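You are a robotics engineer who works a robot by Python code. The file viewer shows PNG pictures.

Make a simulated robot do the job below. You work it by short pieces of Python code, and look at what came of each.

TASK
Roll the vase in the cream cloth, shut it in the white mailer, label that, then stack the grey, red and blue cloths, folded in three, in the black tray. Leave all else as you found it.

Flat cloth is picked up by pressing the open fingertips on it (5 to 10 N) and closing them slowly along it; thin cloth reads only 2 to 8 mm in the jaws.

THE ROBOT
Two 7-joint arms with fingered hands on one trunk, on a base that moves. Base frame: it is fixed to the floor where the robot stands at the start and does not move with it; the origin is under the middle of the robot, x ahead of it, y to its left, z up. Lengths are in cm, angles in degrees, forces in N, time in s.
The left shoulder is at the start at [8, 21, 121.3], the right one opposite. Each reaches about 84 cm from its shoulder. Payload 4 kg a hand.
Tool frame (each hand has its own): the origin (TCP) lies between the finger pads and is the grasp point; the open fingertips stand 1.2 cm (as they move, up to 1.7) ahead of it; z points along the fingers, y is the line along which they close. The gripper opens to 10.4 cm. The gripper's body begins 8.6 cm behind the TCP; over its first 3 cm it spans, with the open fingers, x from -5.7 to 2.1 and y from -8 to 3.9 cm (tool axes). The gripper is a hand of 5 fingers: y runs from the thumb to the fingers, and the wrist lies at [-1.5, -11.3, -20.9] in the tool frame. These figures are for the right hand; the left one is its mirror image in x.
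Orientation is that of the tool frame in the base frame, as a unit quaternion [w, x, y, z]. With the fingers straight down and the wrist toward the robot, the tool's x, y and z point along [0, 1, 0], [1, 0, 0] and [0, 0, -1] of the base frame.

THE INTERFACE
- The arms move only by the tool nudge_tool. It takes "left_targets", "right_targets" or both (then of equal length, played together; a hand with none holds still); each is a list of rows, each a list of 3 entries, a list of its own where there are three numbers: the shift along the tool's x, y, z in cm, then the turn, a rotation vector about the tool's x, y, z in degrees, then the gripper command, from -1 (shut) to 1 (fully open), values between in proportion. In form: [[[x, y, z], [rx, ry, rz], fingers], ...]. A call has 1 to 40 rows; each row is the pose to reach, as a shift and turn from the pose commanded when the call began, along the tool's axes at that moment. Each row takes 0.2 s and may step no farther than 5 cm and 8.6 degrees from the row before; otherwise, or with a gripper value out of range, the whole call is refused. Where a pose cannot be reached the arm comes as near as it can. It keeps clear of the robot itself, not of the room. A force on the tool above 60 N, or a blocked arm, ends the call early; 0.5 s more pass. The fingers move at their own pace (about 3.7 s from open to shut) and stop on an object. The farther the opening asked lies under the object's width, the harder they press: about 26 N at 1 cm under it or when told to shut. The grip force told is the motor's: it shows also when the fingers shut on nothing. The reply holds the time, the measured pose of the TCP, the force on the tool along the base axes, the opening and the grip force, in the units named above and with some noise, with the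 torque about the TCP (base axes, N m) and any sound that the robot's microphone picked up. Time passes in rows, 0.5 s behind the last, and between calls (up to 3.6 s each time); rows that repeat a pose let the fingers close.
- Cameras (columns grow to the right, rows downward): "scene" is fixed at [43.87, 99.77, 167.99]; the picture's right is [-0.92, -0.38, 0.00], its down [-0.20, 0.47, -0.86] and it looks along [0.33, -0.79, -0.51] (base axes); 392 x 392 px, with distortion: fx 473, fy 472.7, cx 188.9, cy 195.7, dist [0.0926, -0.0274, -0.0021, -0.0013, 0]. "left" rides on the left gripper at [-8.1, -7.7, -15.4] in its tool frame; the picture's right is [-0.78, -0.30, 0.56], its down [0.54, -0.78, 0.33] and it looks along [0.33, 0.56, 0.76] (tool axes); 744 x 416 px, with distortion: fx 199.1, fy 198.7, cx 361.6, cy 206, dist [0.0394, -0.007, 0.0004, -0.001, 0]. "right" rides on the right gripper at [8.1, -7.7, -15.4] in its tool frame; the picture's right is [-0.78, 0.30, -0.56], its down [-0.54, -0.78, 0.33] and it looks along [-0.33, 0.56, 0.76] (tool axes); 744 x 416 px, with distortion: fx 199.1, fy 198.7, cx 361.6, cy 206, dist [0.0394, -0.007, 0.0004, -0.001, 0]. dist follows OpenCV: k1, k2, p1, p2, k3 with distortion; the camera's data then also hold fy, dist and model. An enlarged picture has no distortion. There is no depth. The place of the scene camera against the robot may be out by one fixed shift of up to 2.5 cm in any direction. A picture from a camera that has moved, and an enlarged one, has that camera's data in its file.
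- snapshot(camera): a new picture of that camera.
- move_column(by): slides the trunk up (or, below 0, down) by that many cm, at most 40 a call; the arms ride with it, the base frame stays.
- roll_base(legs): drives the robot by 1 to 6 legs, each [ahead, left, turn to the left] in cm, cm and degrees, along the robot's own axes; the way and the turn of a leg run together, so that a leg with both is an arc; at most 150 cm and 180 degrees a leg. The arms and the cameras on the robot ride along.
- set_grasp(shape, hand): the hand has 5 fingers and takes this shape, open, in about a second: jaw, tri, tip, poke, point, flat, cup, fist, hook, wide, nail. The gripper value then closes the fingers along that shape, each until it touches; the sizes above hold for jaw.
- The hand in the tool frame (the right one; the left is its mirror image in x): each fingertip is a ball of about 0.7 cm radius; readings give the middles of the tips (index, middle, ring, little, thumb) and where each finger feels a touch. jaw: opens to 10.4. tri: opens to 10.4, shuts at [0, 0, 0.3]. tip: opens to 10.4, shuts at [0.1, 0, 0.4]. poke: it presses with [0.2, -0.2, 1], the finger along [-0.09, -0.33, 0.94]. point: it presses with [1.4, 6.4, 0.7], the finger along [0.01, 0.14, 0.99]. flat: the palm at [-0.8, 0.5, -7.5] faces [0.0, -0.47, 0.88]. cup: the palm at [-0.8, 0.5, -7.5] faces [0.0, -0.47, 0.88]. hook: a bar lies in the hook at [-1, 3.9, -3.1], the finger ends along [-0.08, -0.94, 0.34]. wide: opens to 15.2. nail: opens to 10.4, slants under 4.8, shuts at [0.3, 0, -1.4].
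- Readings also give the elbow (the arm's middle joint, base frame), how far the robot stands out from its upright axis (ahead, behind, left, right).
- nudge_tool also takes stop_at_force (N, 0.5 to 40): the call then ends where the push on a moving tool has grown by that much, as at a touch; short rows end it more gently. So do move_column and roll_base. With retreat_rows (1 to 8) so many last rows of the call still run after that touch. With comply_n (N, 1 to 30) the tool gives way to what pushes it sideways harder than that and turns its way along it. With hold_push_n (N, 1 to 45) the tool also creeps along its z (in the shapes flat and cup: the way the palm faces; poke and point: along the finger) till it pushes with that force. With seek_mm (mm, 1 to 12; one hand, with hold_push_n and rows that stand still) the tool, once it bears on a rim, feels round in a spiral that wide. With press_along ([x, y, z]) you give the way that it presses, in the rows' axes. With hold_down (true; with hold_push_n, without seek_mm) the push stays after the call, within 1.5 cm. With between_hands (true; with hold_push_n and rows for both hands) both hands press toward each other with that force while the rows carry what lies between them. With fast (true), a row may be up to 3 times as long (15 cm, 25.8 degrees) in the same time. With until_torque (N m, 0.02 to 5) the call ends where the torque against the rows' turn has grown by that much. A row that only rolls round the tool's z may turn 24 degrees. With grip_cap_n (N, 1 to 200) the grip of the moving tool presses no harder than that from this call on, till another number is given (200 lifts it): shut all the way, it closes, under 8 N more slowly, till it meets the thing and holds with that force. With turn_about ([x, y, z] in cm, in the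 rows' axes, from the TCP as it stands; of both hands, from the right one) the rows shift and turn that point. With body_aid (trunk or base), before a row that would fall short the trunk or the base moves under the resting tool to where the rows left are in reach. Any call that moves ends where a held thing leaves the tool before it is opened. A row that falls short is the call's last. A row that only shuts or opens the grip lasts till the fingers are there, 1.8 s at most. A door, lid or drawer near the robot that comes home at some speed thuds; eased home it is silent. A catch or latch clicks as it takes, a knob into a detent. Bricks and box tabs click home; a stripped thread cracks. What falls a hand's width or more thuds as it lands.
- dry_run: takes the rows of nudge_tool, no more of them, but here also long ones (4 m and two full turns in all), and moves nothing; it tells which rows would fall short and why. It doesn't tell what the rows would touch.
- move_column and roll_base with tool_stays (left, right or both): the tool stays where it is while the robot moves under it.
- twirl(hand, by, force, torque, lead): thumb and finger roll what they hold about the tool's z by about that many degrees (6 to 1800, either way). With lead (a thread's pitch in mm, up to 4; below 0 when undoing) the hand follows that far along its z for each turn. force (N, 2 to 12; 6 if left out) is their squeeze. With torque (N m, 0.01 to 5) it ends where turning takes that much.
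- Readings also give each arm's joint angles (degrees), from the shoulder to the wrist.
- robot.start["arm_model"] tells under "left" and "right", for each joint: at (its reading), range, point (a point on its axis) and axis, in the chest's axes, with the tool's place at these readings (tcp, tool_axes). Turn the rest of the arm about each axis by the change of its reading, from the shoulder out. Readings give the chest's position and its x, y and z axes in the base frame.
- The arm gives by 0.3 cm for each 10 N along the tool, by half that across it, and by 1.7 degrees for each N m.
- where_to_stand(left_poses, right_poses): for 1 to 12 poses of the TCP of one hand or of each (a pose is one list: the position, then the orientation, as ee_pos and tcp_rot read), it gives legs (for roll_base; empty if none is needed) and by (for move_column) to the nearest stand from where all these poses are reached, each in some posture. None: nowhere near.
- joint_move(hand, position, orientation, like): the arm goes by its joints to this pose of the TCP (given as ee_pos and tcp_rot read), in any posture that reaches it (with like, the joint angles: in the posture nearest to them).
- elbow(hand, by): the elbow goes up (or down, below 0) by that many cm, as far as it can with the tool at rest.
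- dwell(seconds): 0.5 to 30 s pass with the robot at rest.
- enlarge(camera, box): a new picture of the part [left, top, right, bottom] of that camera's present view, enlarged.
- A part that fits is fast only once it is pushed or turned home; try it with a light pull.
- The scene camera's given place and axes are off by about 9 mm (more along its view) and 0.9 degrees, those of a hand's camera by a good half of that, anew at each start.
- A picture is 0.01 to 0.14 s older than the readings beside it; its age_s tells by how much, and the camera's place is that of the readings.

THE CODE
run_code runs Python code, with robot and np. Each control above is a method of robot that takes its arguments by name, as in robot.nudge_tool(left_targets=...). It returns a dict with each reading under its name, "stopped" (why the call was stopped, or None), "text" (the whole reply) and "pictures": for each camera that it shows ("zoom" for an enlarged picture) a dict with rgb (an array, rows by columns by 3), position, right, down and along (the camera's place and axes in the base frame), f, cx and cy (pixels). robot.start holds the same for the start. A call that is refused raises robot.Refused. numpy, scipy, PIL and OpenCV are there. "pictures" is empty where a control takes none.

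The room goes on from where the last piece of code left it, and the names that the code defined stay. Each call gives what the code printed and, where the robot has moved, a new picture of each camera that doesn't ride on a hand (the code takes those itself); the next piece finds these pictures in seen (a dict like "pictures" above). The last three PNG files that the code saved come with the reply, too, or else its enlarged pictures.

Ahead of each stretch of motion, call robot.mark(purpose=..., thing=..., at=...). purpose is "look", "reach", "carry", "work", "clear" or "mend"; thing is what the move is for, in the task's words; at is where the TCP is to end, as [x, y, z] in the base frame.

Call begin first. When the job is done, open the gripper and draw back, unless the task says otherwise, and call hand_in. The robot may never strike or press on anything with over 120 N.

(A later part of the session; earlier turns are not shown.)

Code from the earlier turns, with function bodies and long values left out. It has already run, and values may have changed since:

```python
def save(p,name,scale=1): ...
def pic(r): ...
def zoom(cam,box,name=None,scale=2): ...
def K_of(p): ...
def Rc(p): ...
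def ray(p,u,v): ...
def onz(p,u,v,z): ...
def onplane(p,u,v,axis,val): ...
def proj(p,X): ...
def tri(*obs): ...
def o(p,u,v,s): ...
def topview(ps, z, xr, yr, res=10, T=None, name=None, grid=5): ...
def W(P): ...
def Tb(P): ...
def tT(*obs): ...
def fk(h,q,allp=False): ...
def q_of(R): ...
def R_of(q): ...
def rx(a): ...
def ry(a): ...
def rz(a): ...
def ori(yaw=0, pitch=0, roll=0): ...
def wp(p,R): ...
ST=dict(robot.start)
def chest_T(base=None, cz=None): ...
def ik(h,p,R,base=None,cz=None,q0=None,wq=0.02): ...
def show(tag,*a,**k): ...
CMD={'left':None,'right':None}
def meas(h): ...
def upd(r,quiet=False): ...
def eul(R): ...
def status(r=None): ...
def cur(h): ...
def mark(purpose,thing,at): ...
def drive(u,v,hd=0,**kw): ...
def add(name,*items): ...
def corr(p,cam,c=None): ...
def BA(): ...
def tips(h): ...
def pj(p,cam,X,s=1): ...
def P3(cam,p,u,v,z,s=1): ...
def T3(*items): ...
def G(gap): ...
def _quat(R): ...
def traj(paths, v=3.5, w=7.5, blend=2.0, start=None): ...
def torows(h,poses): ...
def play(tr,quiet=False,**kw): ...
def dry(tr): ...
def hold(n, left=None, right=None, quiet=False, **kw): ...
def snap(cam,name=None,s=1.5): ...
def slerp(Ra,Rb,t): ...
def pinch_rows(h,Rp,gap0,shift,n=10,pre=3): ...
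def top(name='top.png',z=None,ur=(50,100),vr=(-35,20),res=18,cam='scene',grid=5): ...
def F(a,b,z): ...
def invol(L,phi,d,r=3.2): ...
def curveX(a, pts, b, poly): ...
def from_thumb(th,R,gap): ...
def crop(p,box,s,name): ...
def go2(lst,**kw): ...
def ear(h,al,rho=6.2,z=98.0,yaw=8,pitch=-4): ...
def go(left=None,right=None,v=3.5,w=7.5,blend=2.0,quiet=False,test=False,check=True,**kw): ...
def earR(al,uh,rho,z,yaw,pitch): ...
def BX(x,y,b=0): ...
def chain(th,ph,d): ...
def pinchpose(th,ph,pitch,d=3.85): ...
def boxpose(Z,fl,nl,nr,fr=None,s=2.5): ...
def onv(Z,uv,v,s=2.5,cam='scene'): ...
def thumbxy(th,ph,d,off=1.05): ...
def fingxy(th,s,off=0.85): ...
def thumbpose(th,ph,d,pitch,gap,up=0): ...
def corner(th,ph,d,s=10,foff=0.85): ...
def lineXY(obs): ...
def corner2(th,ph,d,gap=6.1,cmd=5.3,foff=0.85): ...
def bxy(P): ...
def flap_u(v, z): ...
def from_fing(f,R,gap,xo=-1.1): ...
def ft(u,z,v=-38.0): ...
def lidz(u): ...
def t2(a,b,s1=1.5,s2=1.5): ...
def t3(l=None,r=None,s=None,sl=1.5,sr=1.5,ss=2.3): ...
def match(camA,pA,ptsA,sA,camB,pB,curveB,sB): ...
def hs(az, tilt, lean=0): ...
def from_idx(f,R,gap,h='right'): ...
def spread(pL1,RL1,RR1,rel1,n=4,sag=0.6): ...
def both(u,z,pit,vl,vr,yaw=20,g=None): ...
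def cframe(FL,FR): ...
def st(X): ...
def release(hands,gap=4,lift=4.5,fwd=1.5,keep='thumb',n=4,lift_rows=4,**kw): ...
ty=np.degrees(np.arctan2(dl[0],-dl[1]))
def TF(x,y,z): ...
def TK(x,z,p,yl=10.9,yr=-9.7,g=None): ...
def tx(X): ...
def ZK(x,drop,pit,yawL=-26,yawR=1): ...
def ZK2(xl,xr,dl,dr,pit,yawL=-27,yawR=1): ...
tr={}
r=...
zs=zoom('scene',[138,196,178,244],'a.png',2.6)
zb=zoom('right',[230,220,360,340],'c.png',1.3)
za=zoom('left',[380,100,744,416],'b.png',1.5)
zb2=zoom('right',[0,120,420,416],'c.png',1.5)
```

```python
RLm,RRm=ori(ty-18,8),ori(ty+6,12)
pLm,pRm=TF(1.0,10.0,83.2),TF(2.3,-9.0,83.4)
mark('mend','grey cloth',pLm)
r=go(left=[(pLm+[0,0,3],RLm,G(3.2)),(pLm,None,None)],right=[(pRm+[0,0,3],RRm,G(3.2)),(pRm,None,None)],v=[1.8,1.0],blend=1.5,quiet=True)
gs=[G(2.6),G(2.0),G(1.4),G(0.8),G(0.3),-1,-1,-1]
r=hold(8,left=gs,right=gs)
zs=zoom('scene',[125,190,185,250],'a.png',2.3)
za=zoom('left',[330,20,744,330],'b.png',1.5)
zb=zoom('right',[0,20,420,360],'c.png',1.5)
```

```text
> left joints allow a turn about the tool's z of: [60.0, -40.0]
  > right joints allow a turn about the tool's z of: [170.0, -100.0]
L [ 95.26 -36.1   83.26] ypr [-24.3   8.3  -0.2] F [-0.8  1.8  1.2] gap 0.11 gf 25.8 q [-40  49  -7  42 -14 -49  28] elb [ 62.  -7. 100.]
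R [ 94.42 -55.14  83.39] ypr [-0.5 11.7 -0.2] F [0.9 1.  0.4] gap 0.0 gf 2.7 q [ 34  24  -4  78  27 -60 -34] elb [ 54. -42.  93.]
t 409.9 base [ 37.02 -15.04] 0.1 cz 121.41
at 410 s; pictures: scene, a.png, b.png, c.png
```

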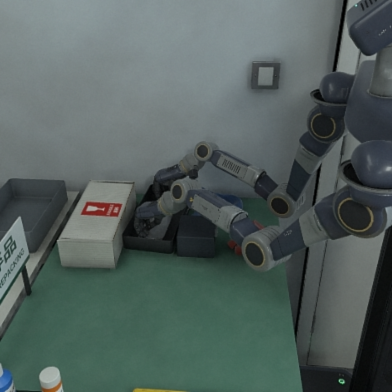

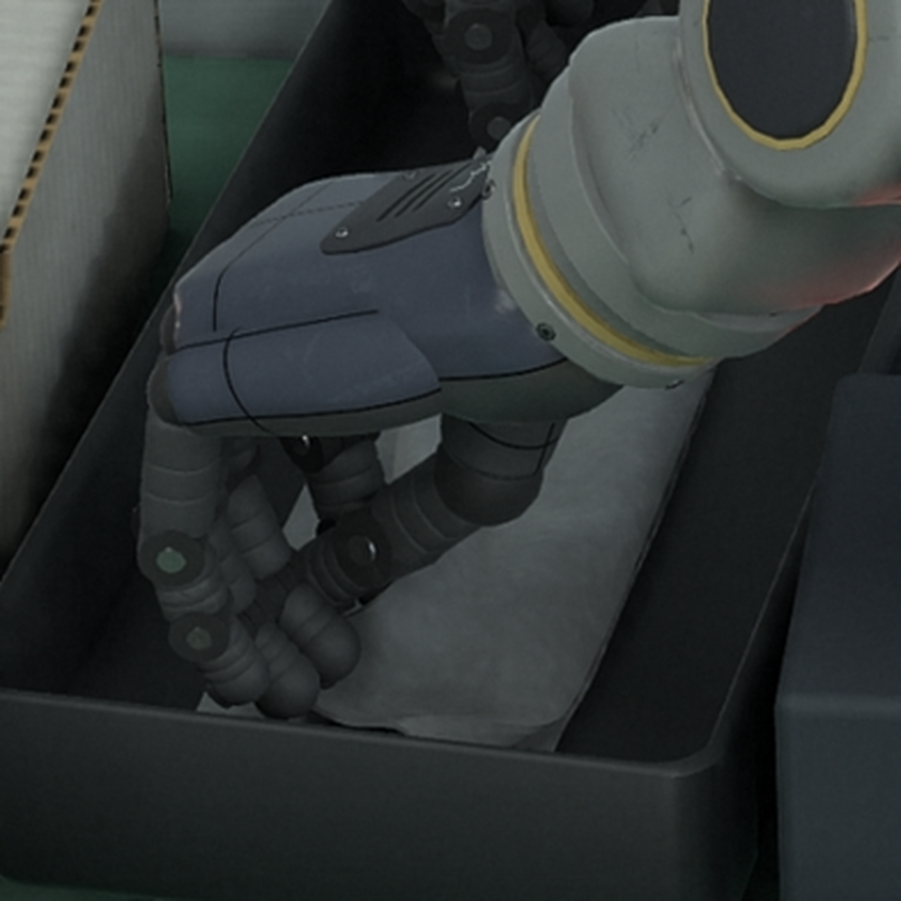

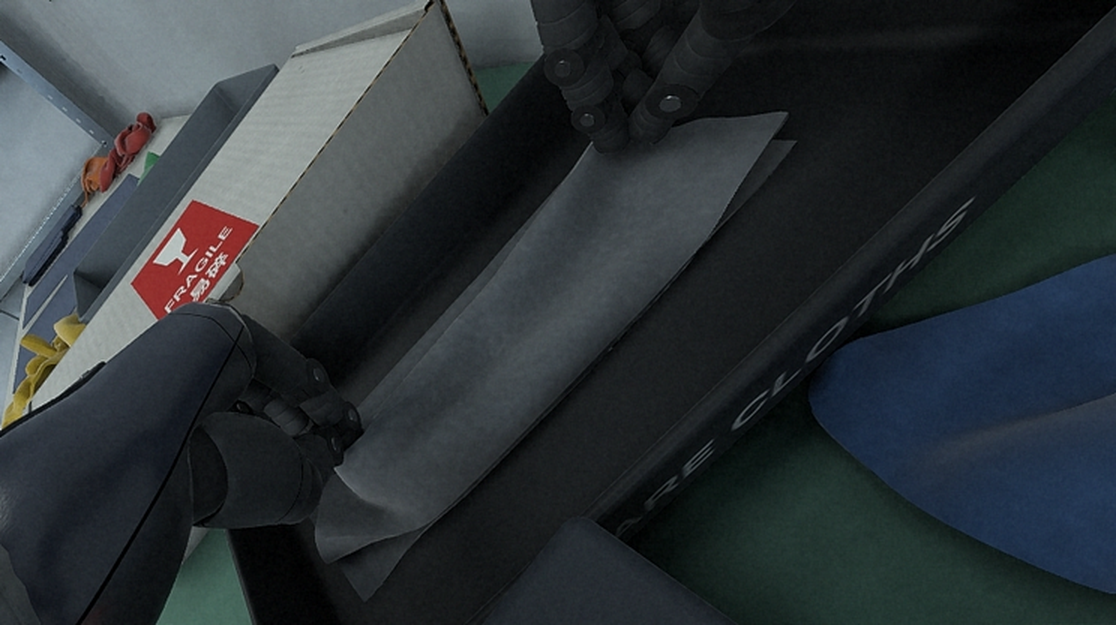

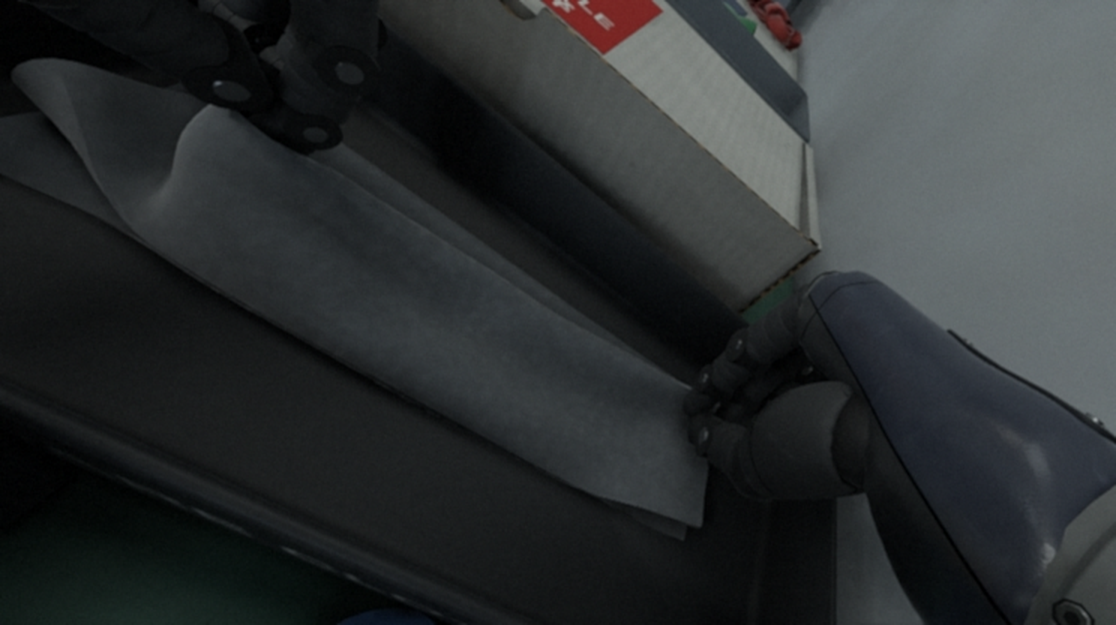

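```python
print(ST['left_fingertips'],ST['right_fingertips'])
za=zoom('left',[490,50,640,170],'a.png',1.4)
zb=zoom('right',[10,20,190,160],'b.png',1.4)
zc=zoom('right',[290,200,420,320],'c.png',1.3)
```

```text
[[-0.8, -0.03, 0.02], [1.12, 0.55, 0.21], [2.77, 0.27, -0.03], [4.28, 0.54, -1.17], [-0.07, 1.18, -0.58]] [[0.69, 0.47, 0.35], [-1.18, 0.36, 0.34], [-2.78, 0.39, 0.03], [-4.28, 0.51, -1.16], [0.0, -0.58, 0.15]]
at 410 s; pictures: a.png, b.png, c.png
```

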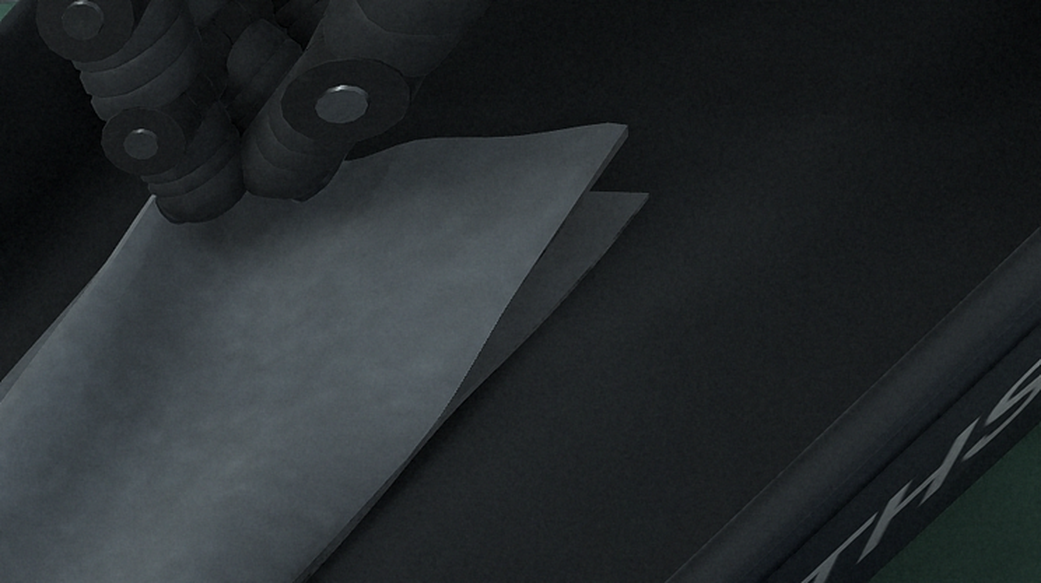

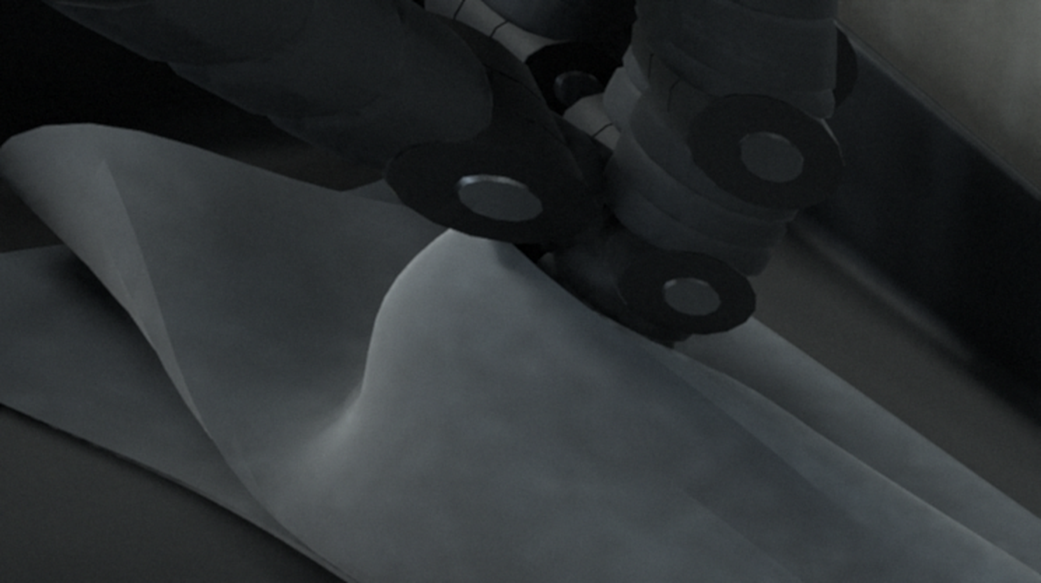

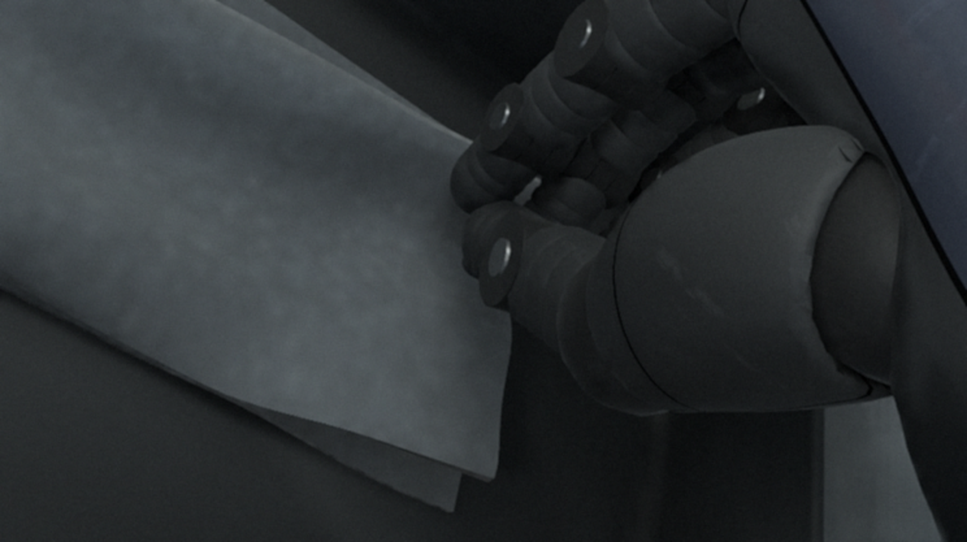

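```python
pl0,_=cur('left'); pr0,_=cur('right')
mark('mend','grey cloth',pl0+[-2,2,8])
r=go(left=[(pl0+[0,0,1.0],None,G(0.8)),(pl0+[0,0,2.2],None,G(3)),(pl0+[-3,3,9],ori(ty-24,8),G(3.5))],right=[(pr0+[0,0,1.0],None,G(0.8)),(pr0+[0,0,2.2],None,G(3)),(pr0+[-2,0,8],None,G(3.5))],v=[0.5,0.5,1.8],blend=1)
if r.get('stopped'): r=go(left=[(pl0+[-3,3,9],ori(ty-24,8),G(3.5))],right=[(pr0+[-2,0,8],None,G(3.5))],v=1.6,blend=1)
zs=zoom('scene',[130,192,182,246],'a.png',2.5)
za=zoom('left',[380,60,744,416],'b.png',1.5)
zb=zoom('right',[0,80,420,380],'c.png',1.5)
```

```text
> left joints allow a turn about the tool's z of: [90.0, -80.0]
  > right joints allow a turn about the tool's z of: [200.0, -150.0]
L [ 92.24 -32.98  92.16] ypr [-30.    8.5  -0. ] F [ 1.9 -1.   0.6] gap 3.47 gf 0.1 q [-37  44  -6  68  -6 -67  14] elb [61. -5. 98.]
R [ 92.47 -55.17  91.39] ypr [-0.5 11.7 -0.2] F [ 0.9 -0.1 -0.6] gap 3.28 gf 0.1 q [ 37  28  -6  90  26 -74 -27] elb [ 55. -43.  94.]
t 412.6 base [ 37.02 -15.04] 0.1 cz 121.44
at 413 s; pictures: scene, a.png, b.png, c.png
```

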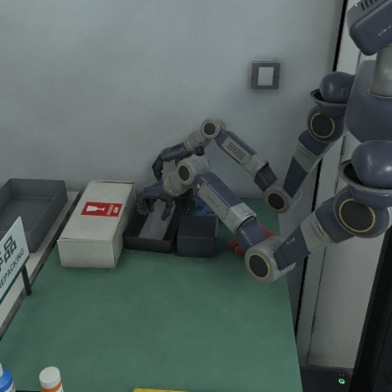

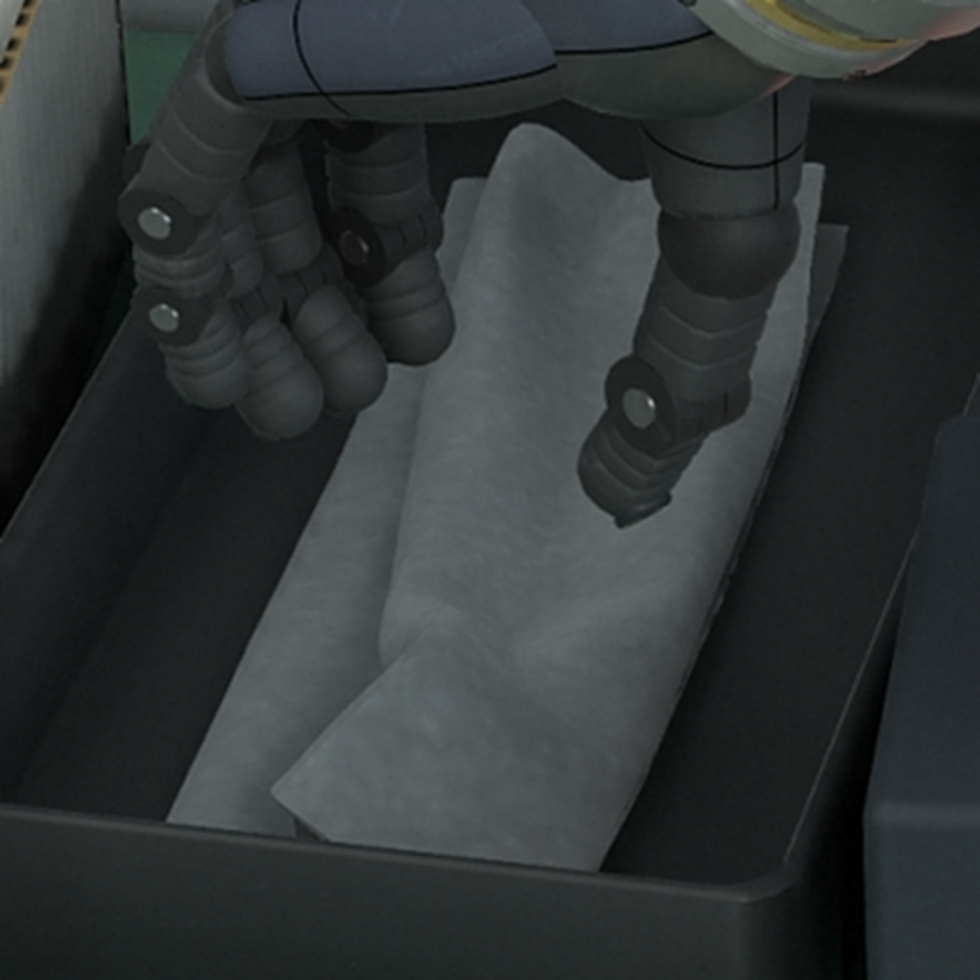

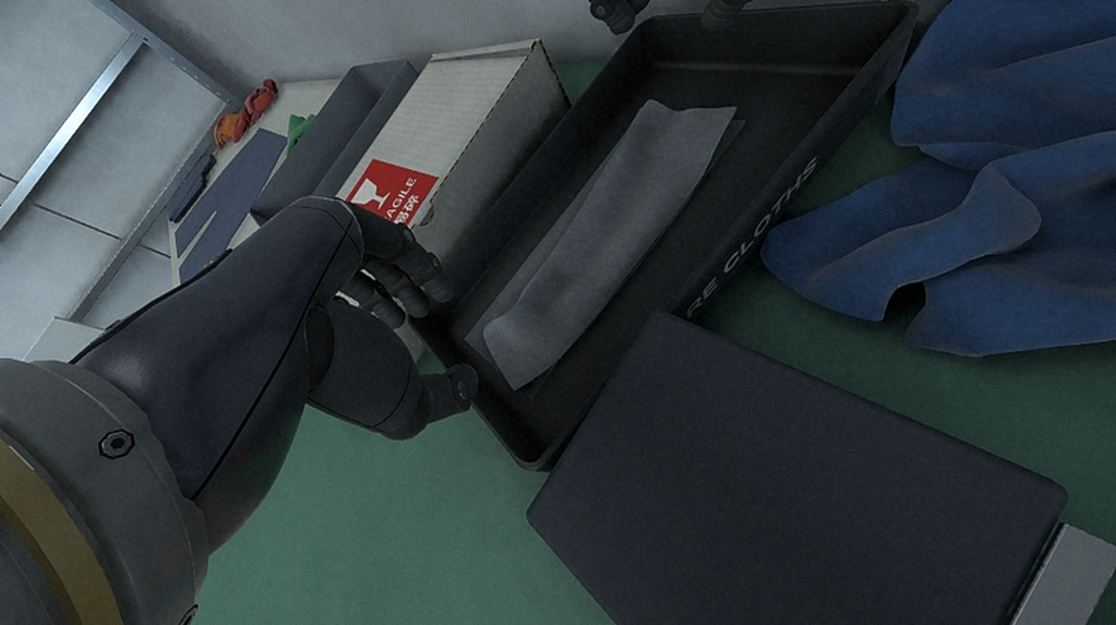

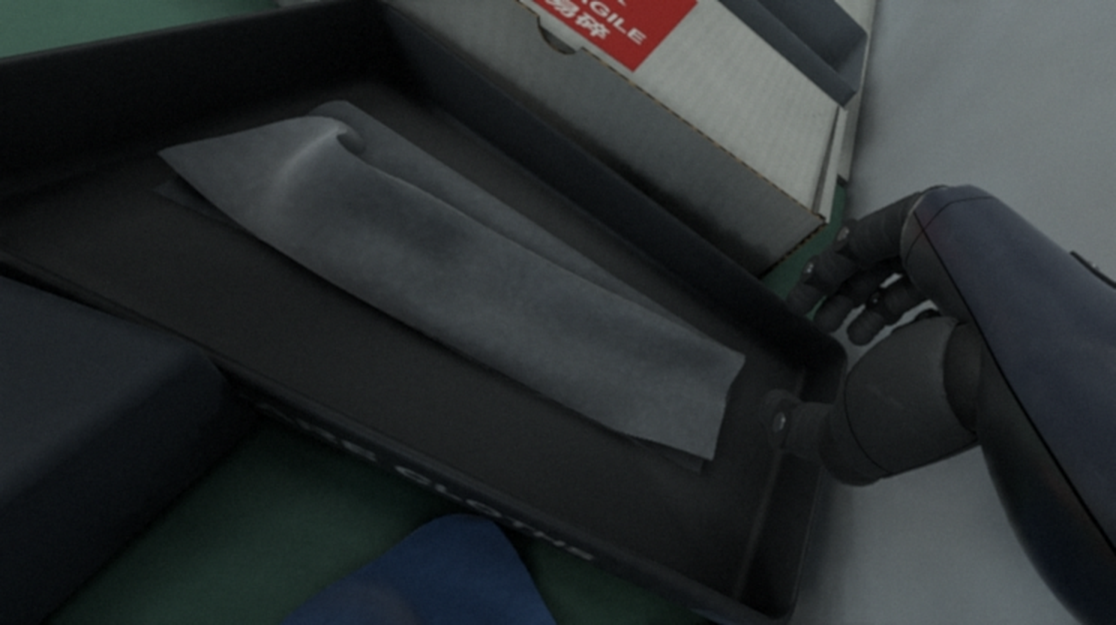

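```python
for nm,it in dict(apexR=[('left',za,651,99,1.5),('right',zb,745,357,1.5),('scene',zs,525,124,2.5)],tent=[('scene',zs,272,792,2.5),('left',za,483,328,1.5)],kink=[('scene',zs,425,632,2.5),('right',zb,338,131,1.5)],fold2L=[('left',za,512,390,1.5),('right',zb,159,153,1.5)],fold2R=[('left',za,737,107,1.5),('right',zb,715,458,1.5)]).items():
    X,e=T3(*it); print(nm,tx(X),e)
out=match('scene',zs,[(380,655),(392,560),(408,470),(425,380),(455,275),(485,190)],2.5,'right',zb,[(338,140),(365,163),(420,188),(500,232),(580,278),(660,315),(745,355)],1.5)
print([[tx(x).tolist() for x in y] for y in out])
print('fold1',[tx(P3('scene',zs,*p,81.0,2.5)).tolist() for p in((168,822),(240,660),(320,500),(452,182))])
```

```text
apexR [  3.73 -10.23  83.01] [0.34, 0.31, 0.3]
tent [ 2.3  12.02 82.91] [0.16, 0.16]
kink [ 0.09 10.3  85.37] [0.28, 0.28]
fold2L [-2.63 13.72 82.77] [0.07, 0.07]
fold2R [ -2.13 -10.88  82.86] [0.09, 0.09]
(380, 655) [([94.8, -35.5, 84.7], 0.17), ([95.3, -37.3, 83.5], 0.01)]
(392, 560) [([95.8, -41.3, 82.7], 0.01)]
(408, 470) [([96.3, -45.7, 81.7], 0.01)]
(425, 380) [([96.4, -48.7, 81.8], 0.02)]
(455, 275) [([96.3, -51.3, 82.4], 0.01)]
(485, 190) [([96.0, -53.4, 83.0], 0.04)]
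[[[0.54, 10.48, 84.73], [1.18, 8.68, 83.48]], [[2.11, 4.74, 82.73]], [[3.06, 0.43, 81.72]], [[3.56, -2.52, 81.75]], [[3.65, -5.13, 82.41]], [[3.65, -7.28, 83.0]]]
fold1 [[4.5, 10.81, 81.0], [4.68, 5.85, 81.0], [4.7, 0.64, 81.0], [5.26, -10.56, 81.0]]
at 413 s; pictures: none, as the robot has not moved
```

```python
RLm,RRm=ori(ty-18,0),ori(ty+7,0); g0=3.4
pLm,pRm=TF(0.9,9.4,82.3),TF(2.55,-9.0,82.3)
mark('mend','grey cloth',pLm)
r=go(left=[(pLm+[0,0,4],RLm,G(g0)),(pLm,None,None)],right=[(pRm+[0,0,4],RRm,G(g0)),(pRm,None,None)],v=[1.8,1.0],blend=1.5)
print([tx(x).tolist() for x in tips('left')]); print([tx(x).tolist() for x in tips('right')])
zs=zoom('scene',[125,190,185,250],'a.png',2.3)
za=zoom('left',[470,30,660,190],'b.png',1.4)
zb=zoom('right',[0,10,220,190],'c.png',1.4)
```

```text
> left joints allow a turn about the tool's z of: [40.0, -30.0]
  > right joints allow a turn about the tool's z of: [130.0, -70.0]
L [ 95.18 -36.69  82.26] ypr [-24.4   0.3  -0.2] F [-0.5 -0.6  0. ] gap 3.44 gf 0.2 q [-41  57  -6  29 -10 -51  25] elb [ 64.  -9. 104.]
R [ 94.72 -55.16  82.32] ypr [ 0.5 -0.1 -0.2] F [ 1.1 -0.6  1.1] gap 3.28 gf 0.1 q [ 34  32  -8  70  21 -69 -28] elb [ 57. -44.  95.]
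t 415.0 base [ 37.02 -15.04] 0.1 cz 121.44
[[3.31, 7.93, 81.91], [3.61, 9.62, 81.88], [4.32, 11.14, 82.28], [4.92, 12.44, 83.51], [-1.39, 10.06, 82.06]]
[[4.91, -8.29, 81.87], [5.03, -9.93, 81.93], [5.4, -11.54, 82.26], [5.75, -13.09, 83.57], [0.12, -9.47, 82.05]]
at 415 s; pictures: scene, a.png, b.png, c.png
```

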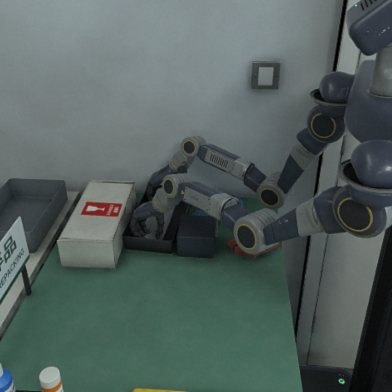

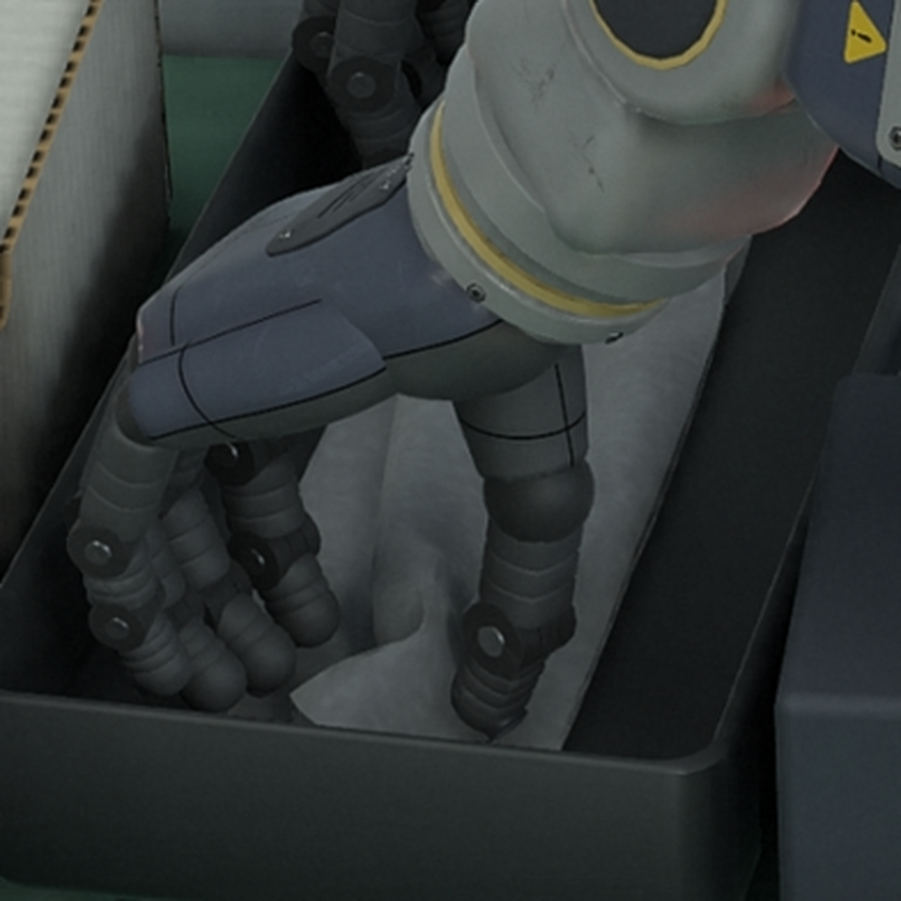

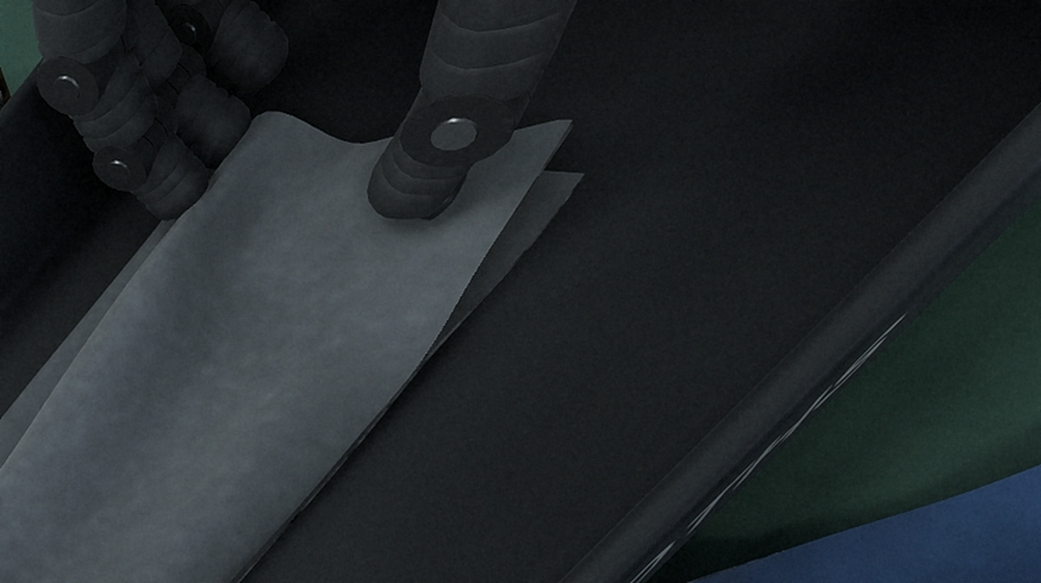

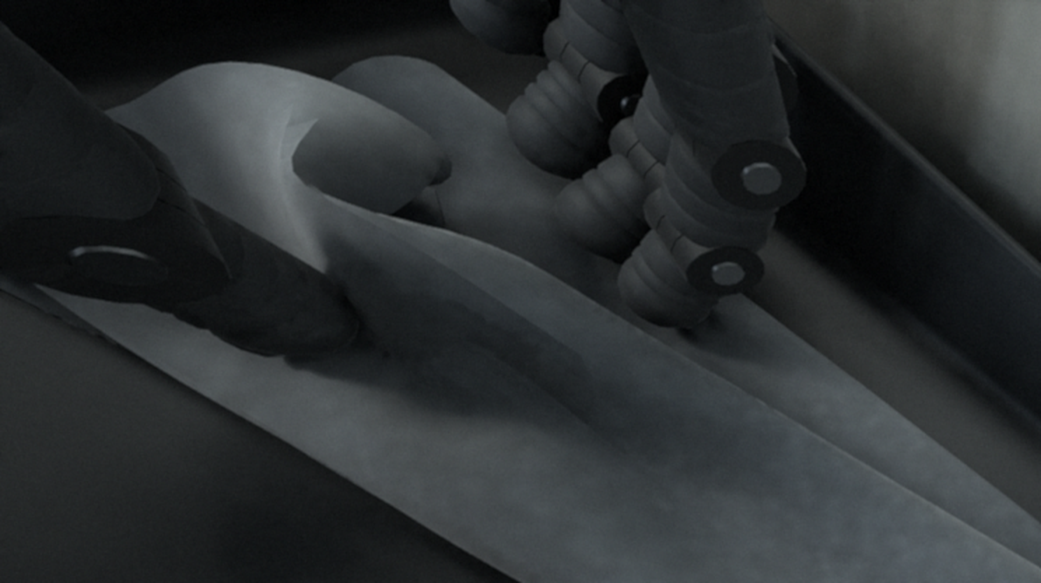

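```python
r=play({'left':pinch_rows('left',RLm,g0,-RLm[:,1]*0.5+[0,0,-0.1],n=9,pre=0),'right':pinch_rows('right',RRm,g0,-RRm[:,1]*0.6+[0,0,-0.1],n=9,pre=0)})
print(ST['left_fingertips'],ST['right_fingertips'])
zs=zoom('scene',[125,190,185,250],'a.png',2.3)
za=zoom('left',[470,30,660,190],'b.png',1.4)
zb=zoom('right',[0,10,220,190],'c.png',1.4)
```

```text
STOPPED: stopped in row 6 (right hand): the held thing left the tool; the commanded pose is now the measured one
  > left joints allow a turn about the tool's z of: [50.0, -30.0]
  > right joints allow a turn about the tool's z of: [130.0, -70.0]
  > stopped in row 6 (right hand): the held thing left the tool; the commanded pose is now the measured one
L [ 94.88 -36.57  82.26] ypr [-24.4   0.3  -0.2] F [-0.4 -0.2 -1.5] gap 1.23 gf 5.6 q [-41  56  -6  30 -10 -52  25] elb [ 63.  -9. 103.]
R [ 94.29 -55.19  82.19] ypr [ 0.5 -0.1 -0.2] F [ 1.5 -0.7  1. ] gap 1.23 gf 7.5 q [ 34  32  -8  71  21 -69 -28] elb [ 57. -44.  95.]
t 417.3 base [ 37.02 -15.04] 0.1 cz 121.44
[[-0.62, 1.06, 0.29], [1.09, 1.14, 0.22], [2.69, 0.87, 0.01], [4.29, 1.09, -1.23], [-0.07, -0.44, -0.06]] [[0.67, 1.21, 0.31], [-1.02, 1.21, 0.35], [-2.82, 1.08, -0.06], [-4.31, 1.2, -1.27], [0.01, -0.46, 0.03]]
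at 418 s; pictures: scene, a.png, b.png, c.png
```

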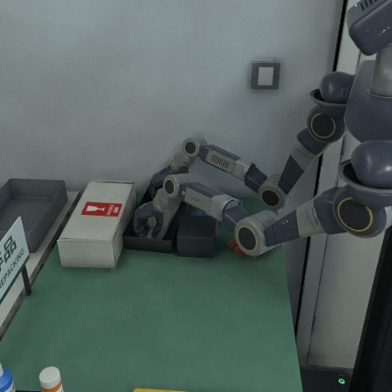

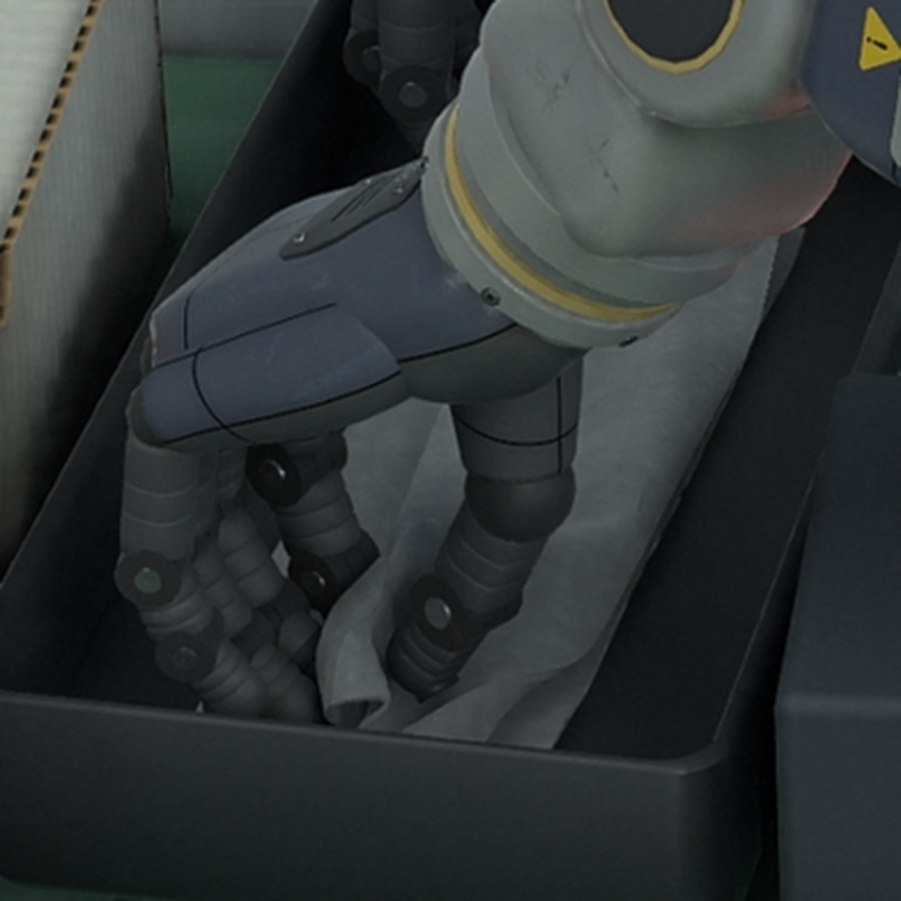

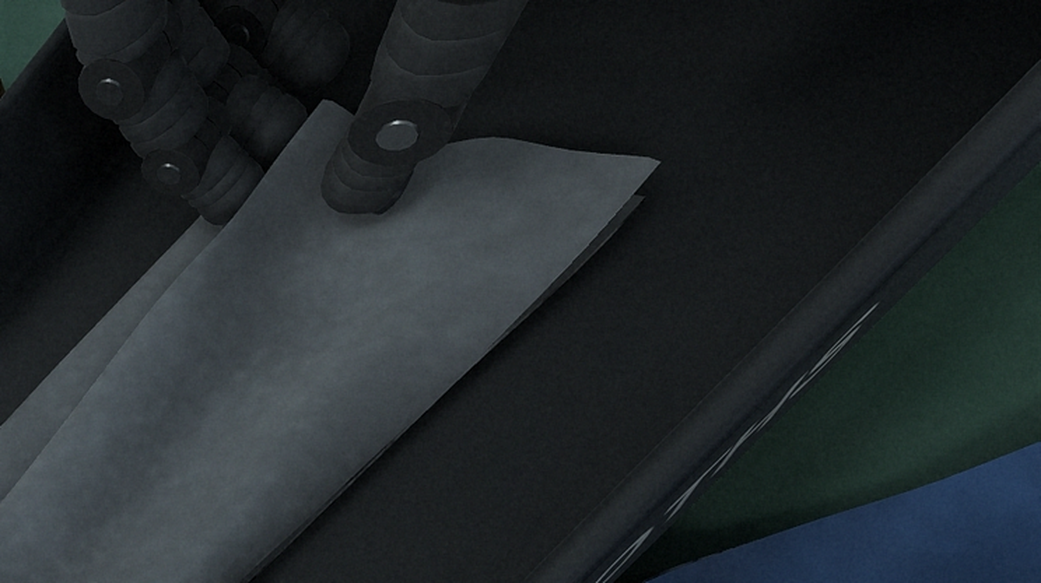

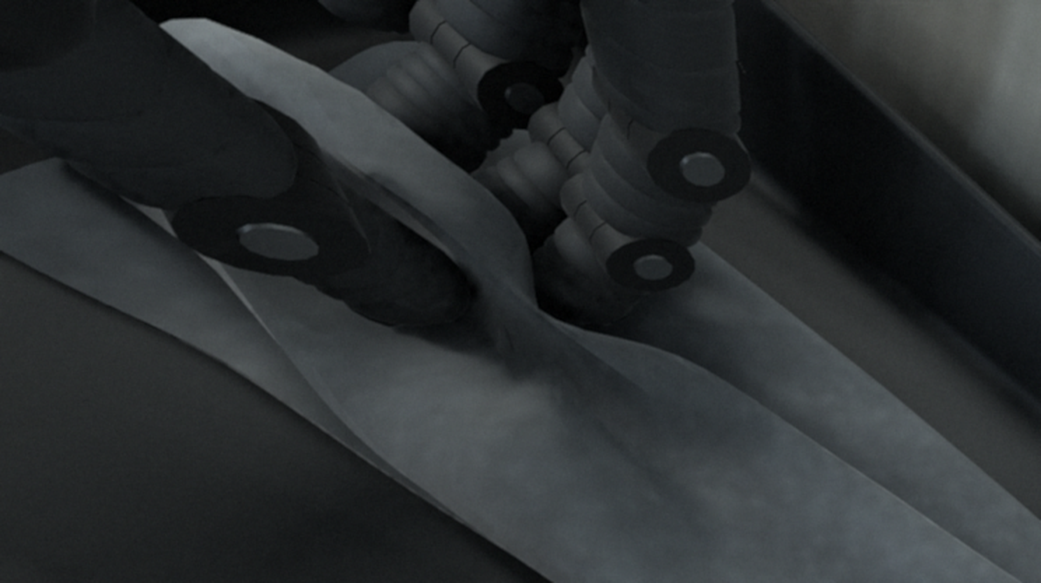

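```python
r=play({'left':pinch_rows('left',RLm,1.2,-RLm[:,1]*0.3,n=4,pre=0),'right':pinch_rows('right',RRm,1.2,-RRm[:,1]*0.6+[0,0,-0.1],n=4,pre=0)})
print(ST['left_fingertips'],ST['right_fingertips'])
zs=zoom('scene',[125,190,185,250],'a.png',2.3)
za=zoom('left',[470,30,660,190],'b.png',1.4)
zb=zoom('right',[0,10,220,190],'c.png',1.4)
```

```text
> left joints allow a turn about the tool's z of: [50.0, -30.0]
  > right joints allow a turn about the tool's z of: [140.0, -80.0]
L [ 94.62 -36.5   82.28] ypr [-24.4   0.3  -0.2] F [ 0.3 -0.5 -0.1] gap 0.39 gf 26.0 q [-41  56  -6  32 -10 -52  25] elb [ 63.  -9. 103.]
R [ 93.7  -55.23  82.11] ypr [ 1.1 -0.1 -0.1] F [ 1.8 -0.   0.7] gap 0.45 gf 26.1 q [ 35  31  -8  72  21 -70 -29] elb [ 56. -44.  95.]
t 420.0 base [ 37.02 -15.04] 0.1 cz 121.44
[[-0.82, 1.13, 0.46], [1.06, 0.64, 0.2], [2.67, 0.45, 0.01], [4.17, 0.59, -1.26], [-0.18, -0.33, 0.09]] [[0.97, 0.92, 0.41], [-0.97, 0.82, 0.15], [-2.78, 0.48, -0.01], [-4.25, 0.72, -1.19], [0.14, -0.07, -0.15]]
at 420 s; pictures: scene, a.png, b.png, c.png
```

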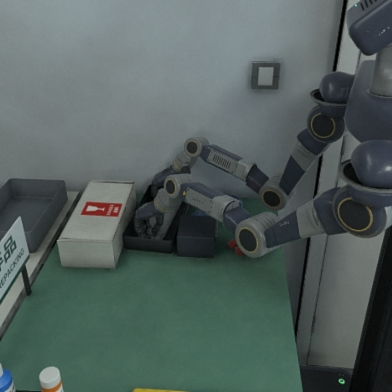

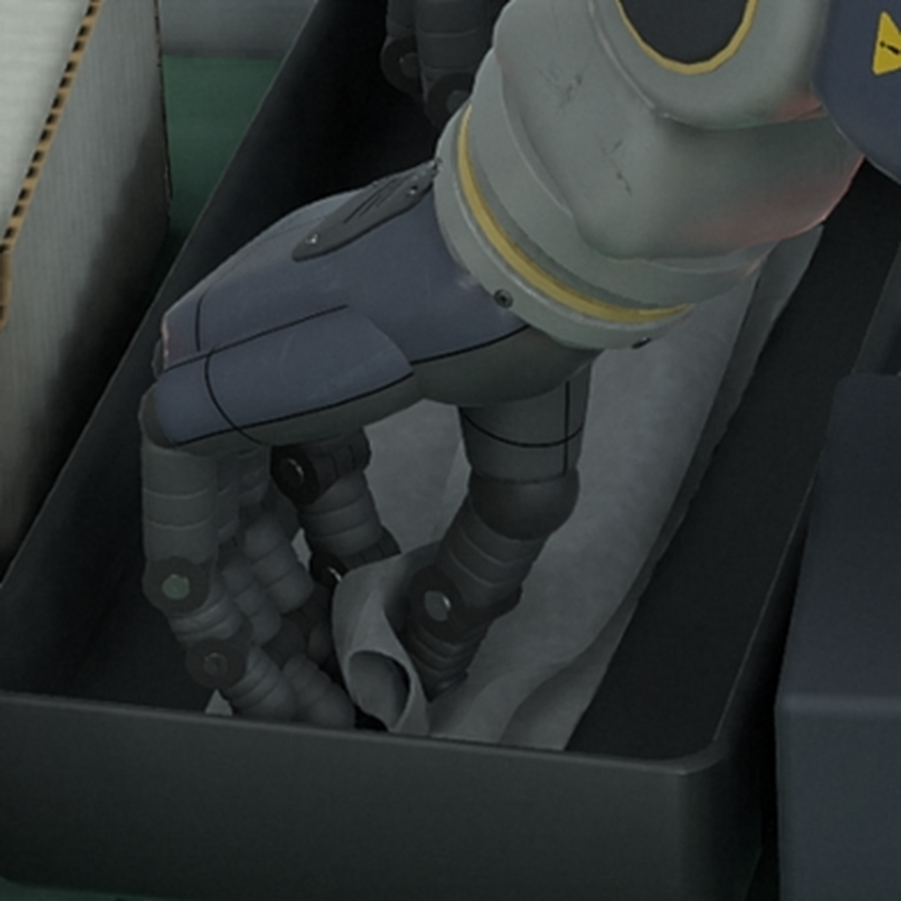

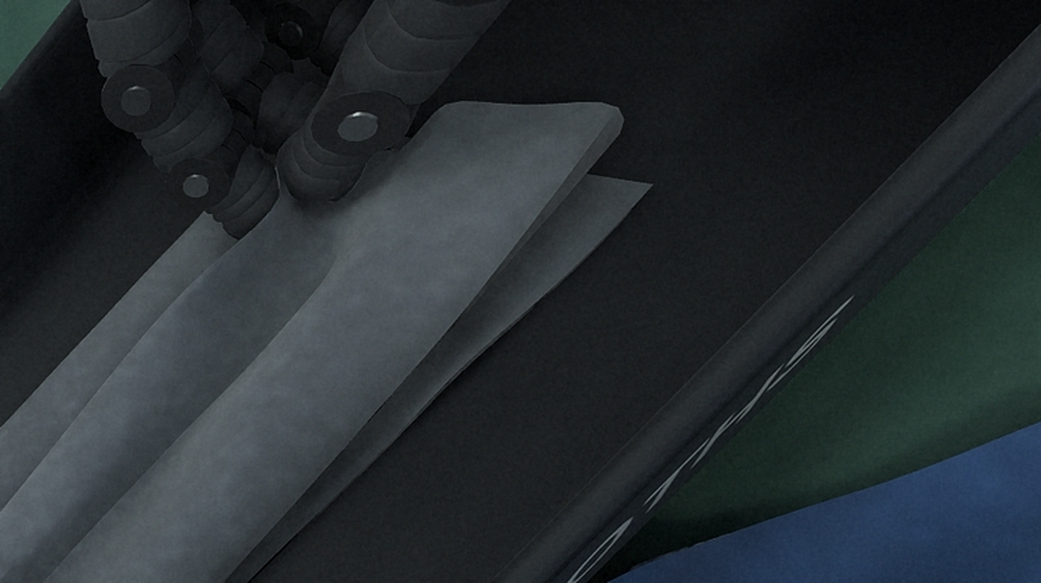

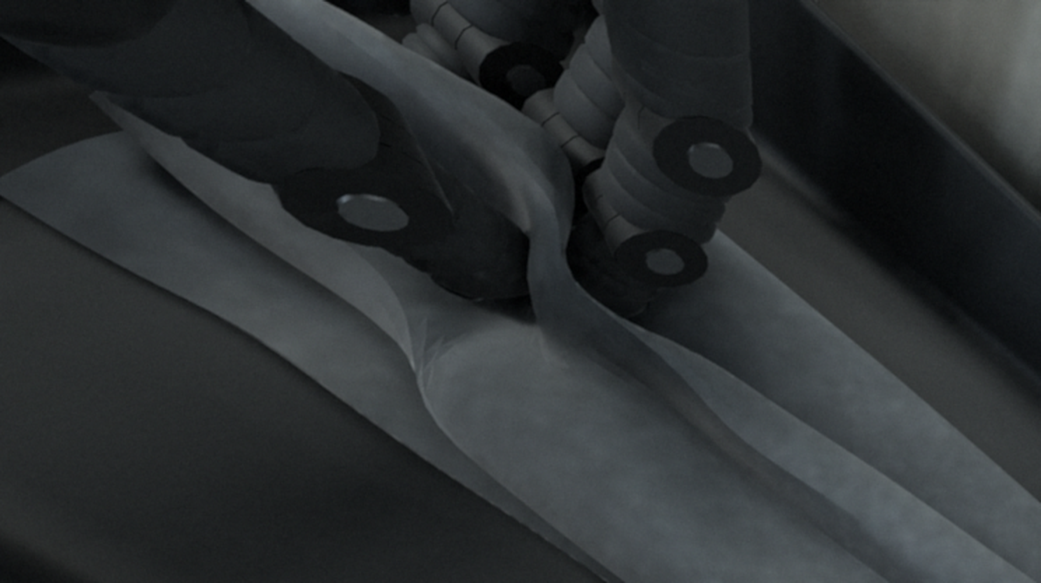

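```python
CMD['left']=CMD['right']=None
L=[(TF(1.2,9.4,84.6),ori(ty-18,5),None),(TF(3.6,9.4,85.9),ori(ty-18,10),None)]
R=[(TF(2.2,-9.0,84.6),ori(ty+7,6),None),(TF(4.6,-9.0,85.7),ori(ty+7,14),None)]
mark('mend','grey cloth',L[-1][0])
r=go(left=L,right=R,v=0.8,w=4,blend=1.5)
zs=zoom('scene',[120,190,185,250],'a.png',2.5)
za=zoom('left',[330,20,744,330],'b.png',1.5)
zb=zoom('right',[0,20,420,360],'c.png',1.5)
```

```text
> left joints allow a turn about the tool's z of: [60.0, -40.0]
  > right joints allow a turn about the tool's z of: [160.0, -100.0]
L [ 97.78 -36.79  85.89] ypr [-24.1   9.6   0.4] F [ 0.6 -0.5  0.5] gap 0.39 gf 26.4 q [-39  54  -8  37 -14 -48  28] elb [ 63.  -8. 102.]
R [ 96.75 -55.24  85.66] ypr [ 0.7 14.   0.1] F [-1.1  0.5  0.4] gap 0.28 gf 26.5 q [ 35  28  -6  76  29 -60 -33] elb [ 55. -43.  94.]
t 422.2 base [ 37.02 -15.04] 0.1 cz 121.44
at 422 s; pictures: scene, a.png, b.png, c.png
```

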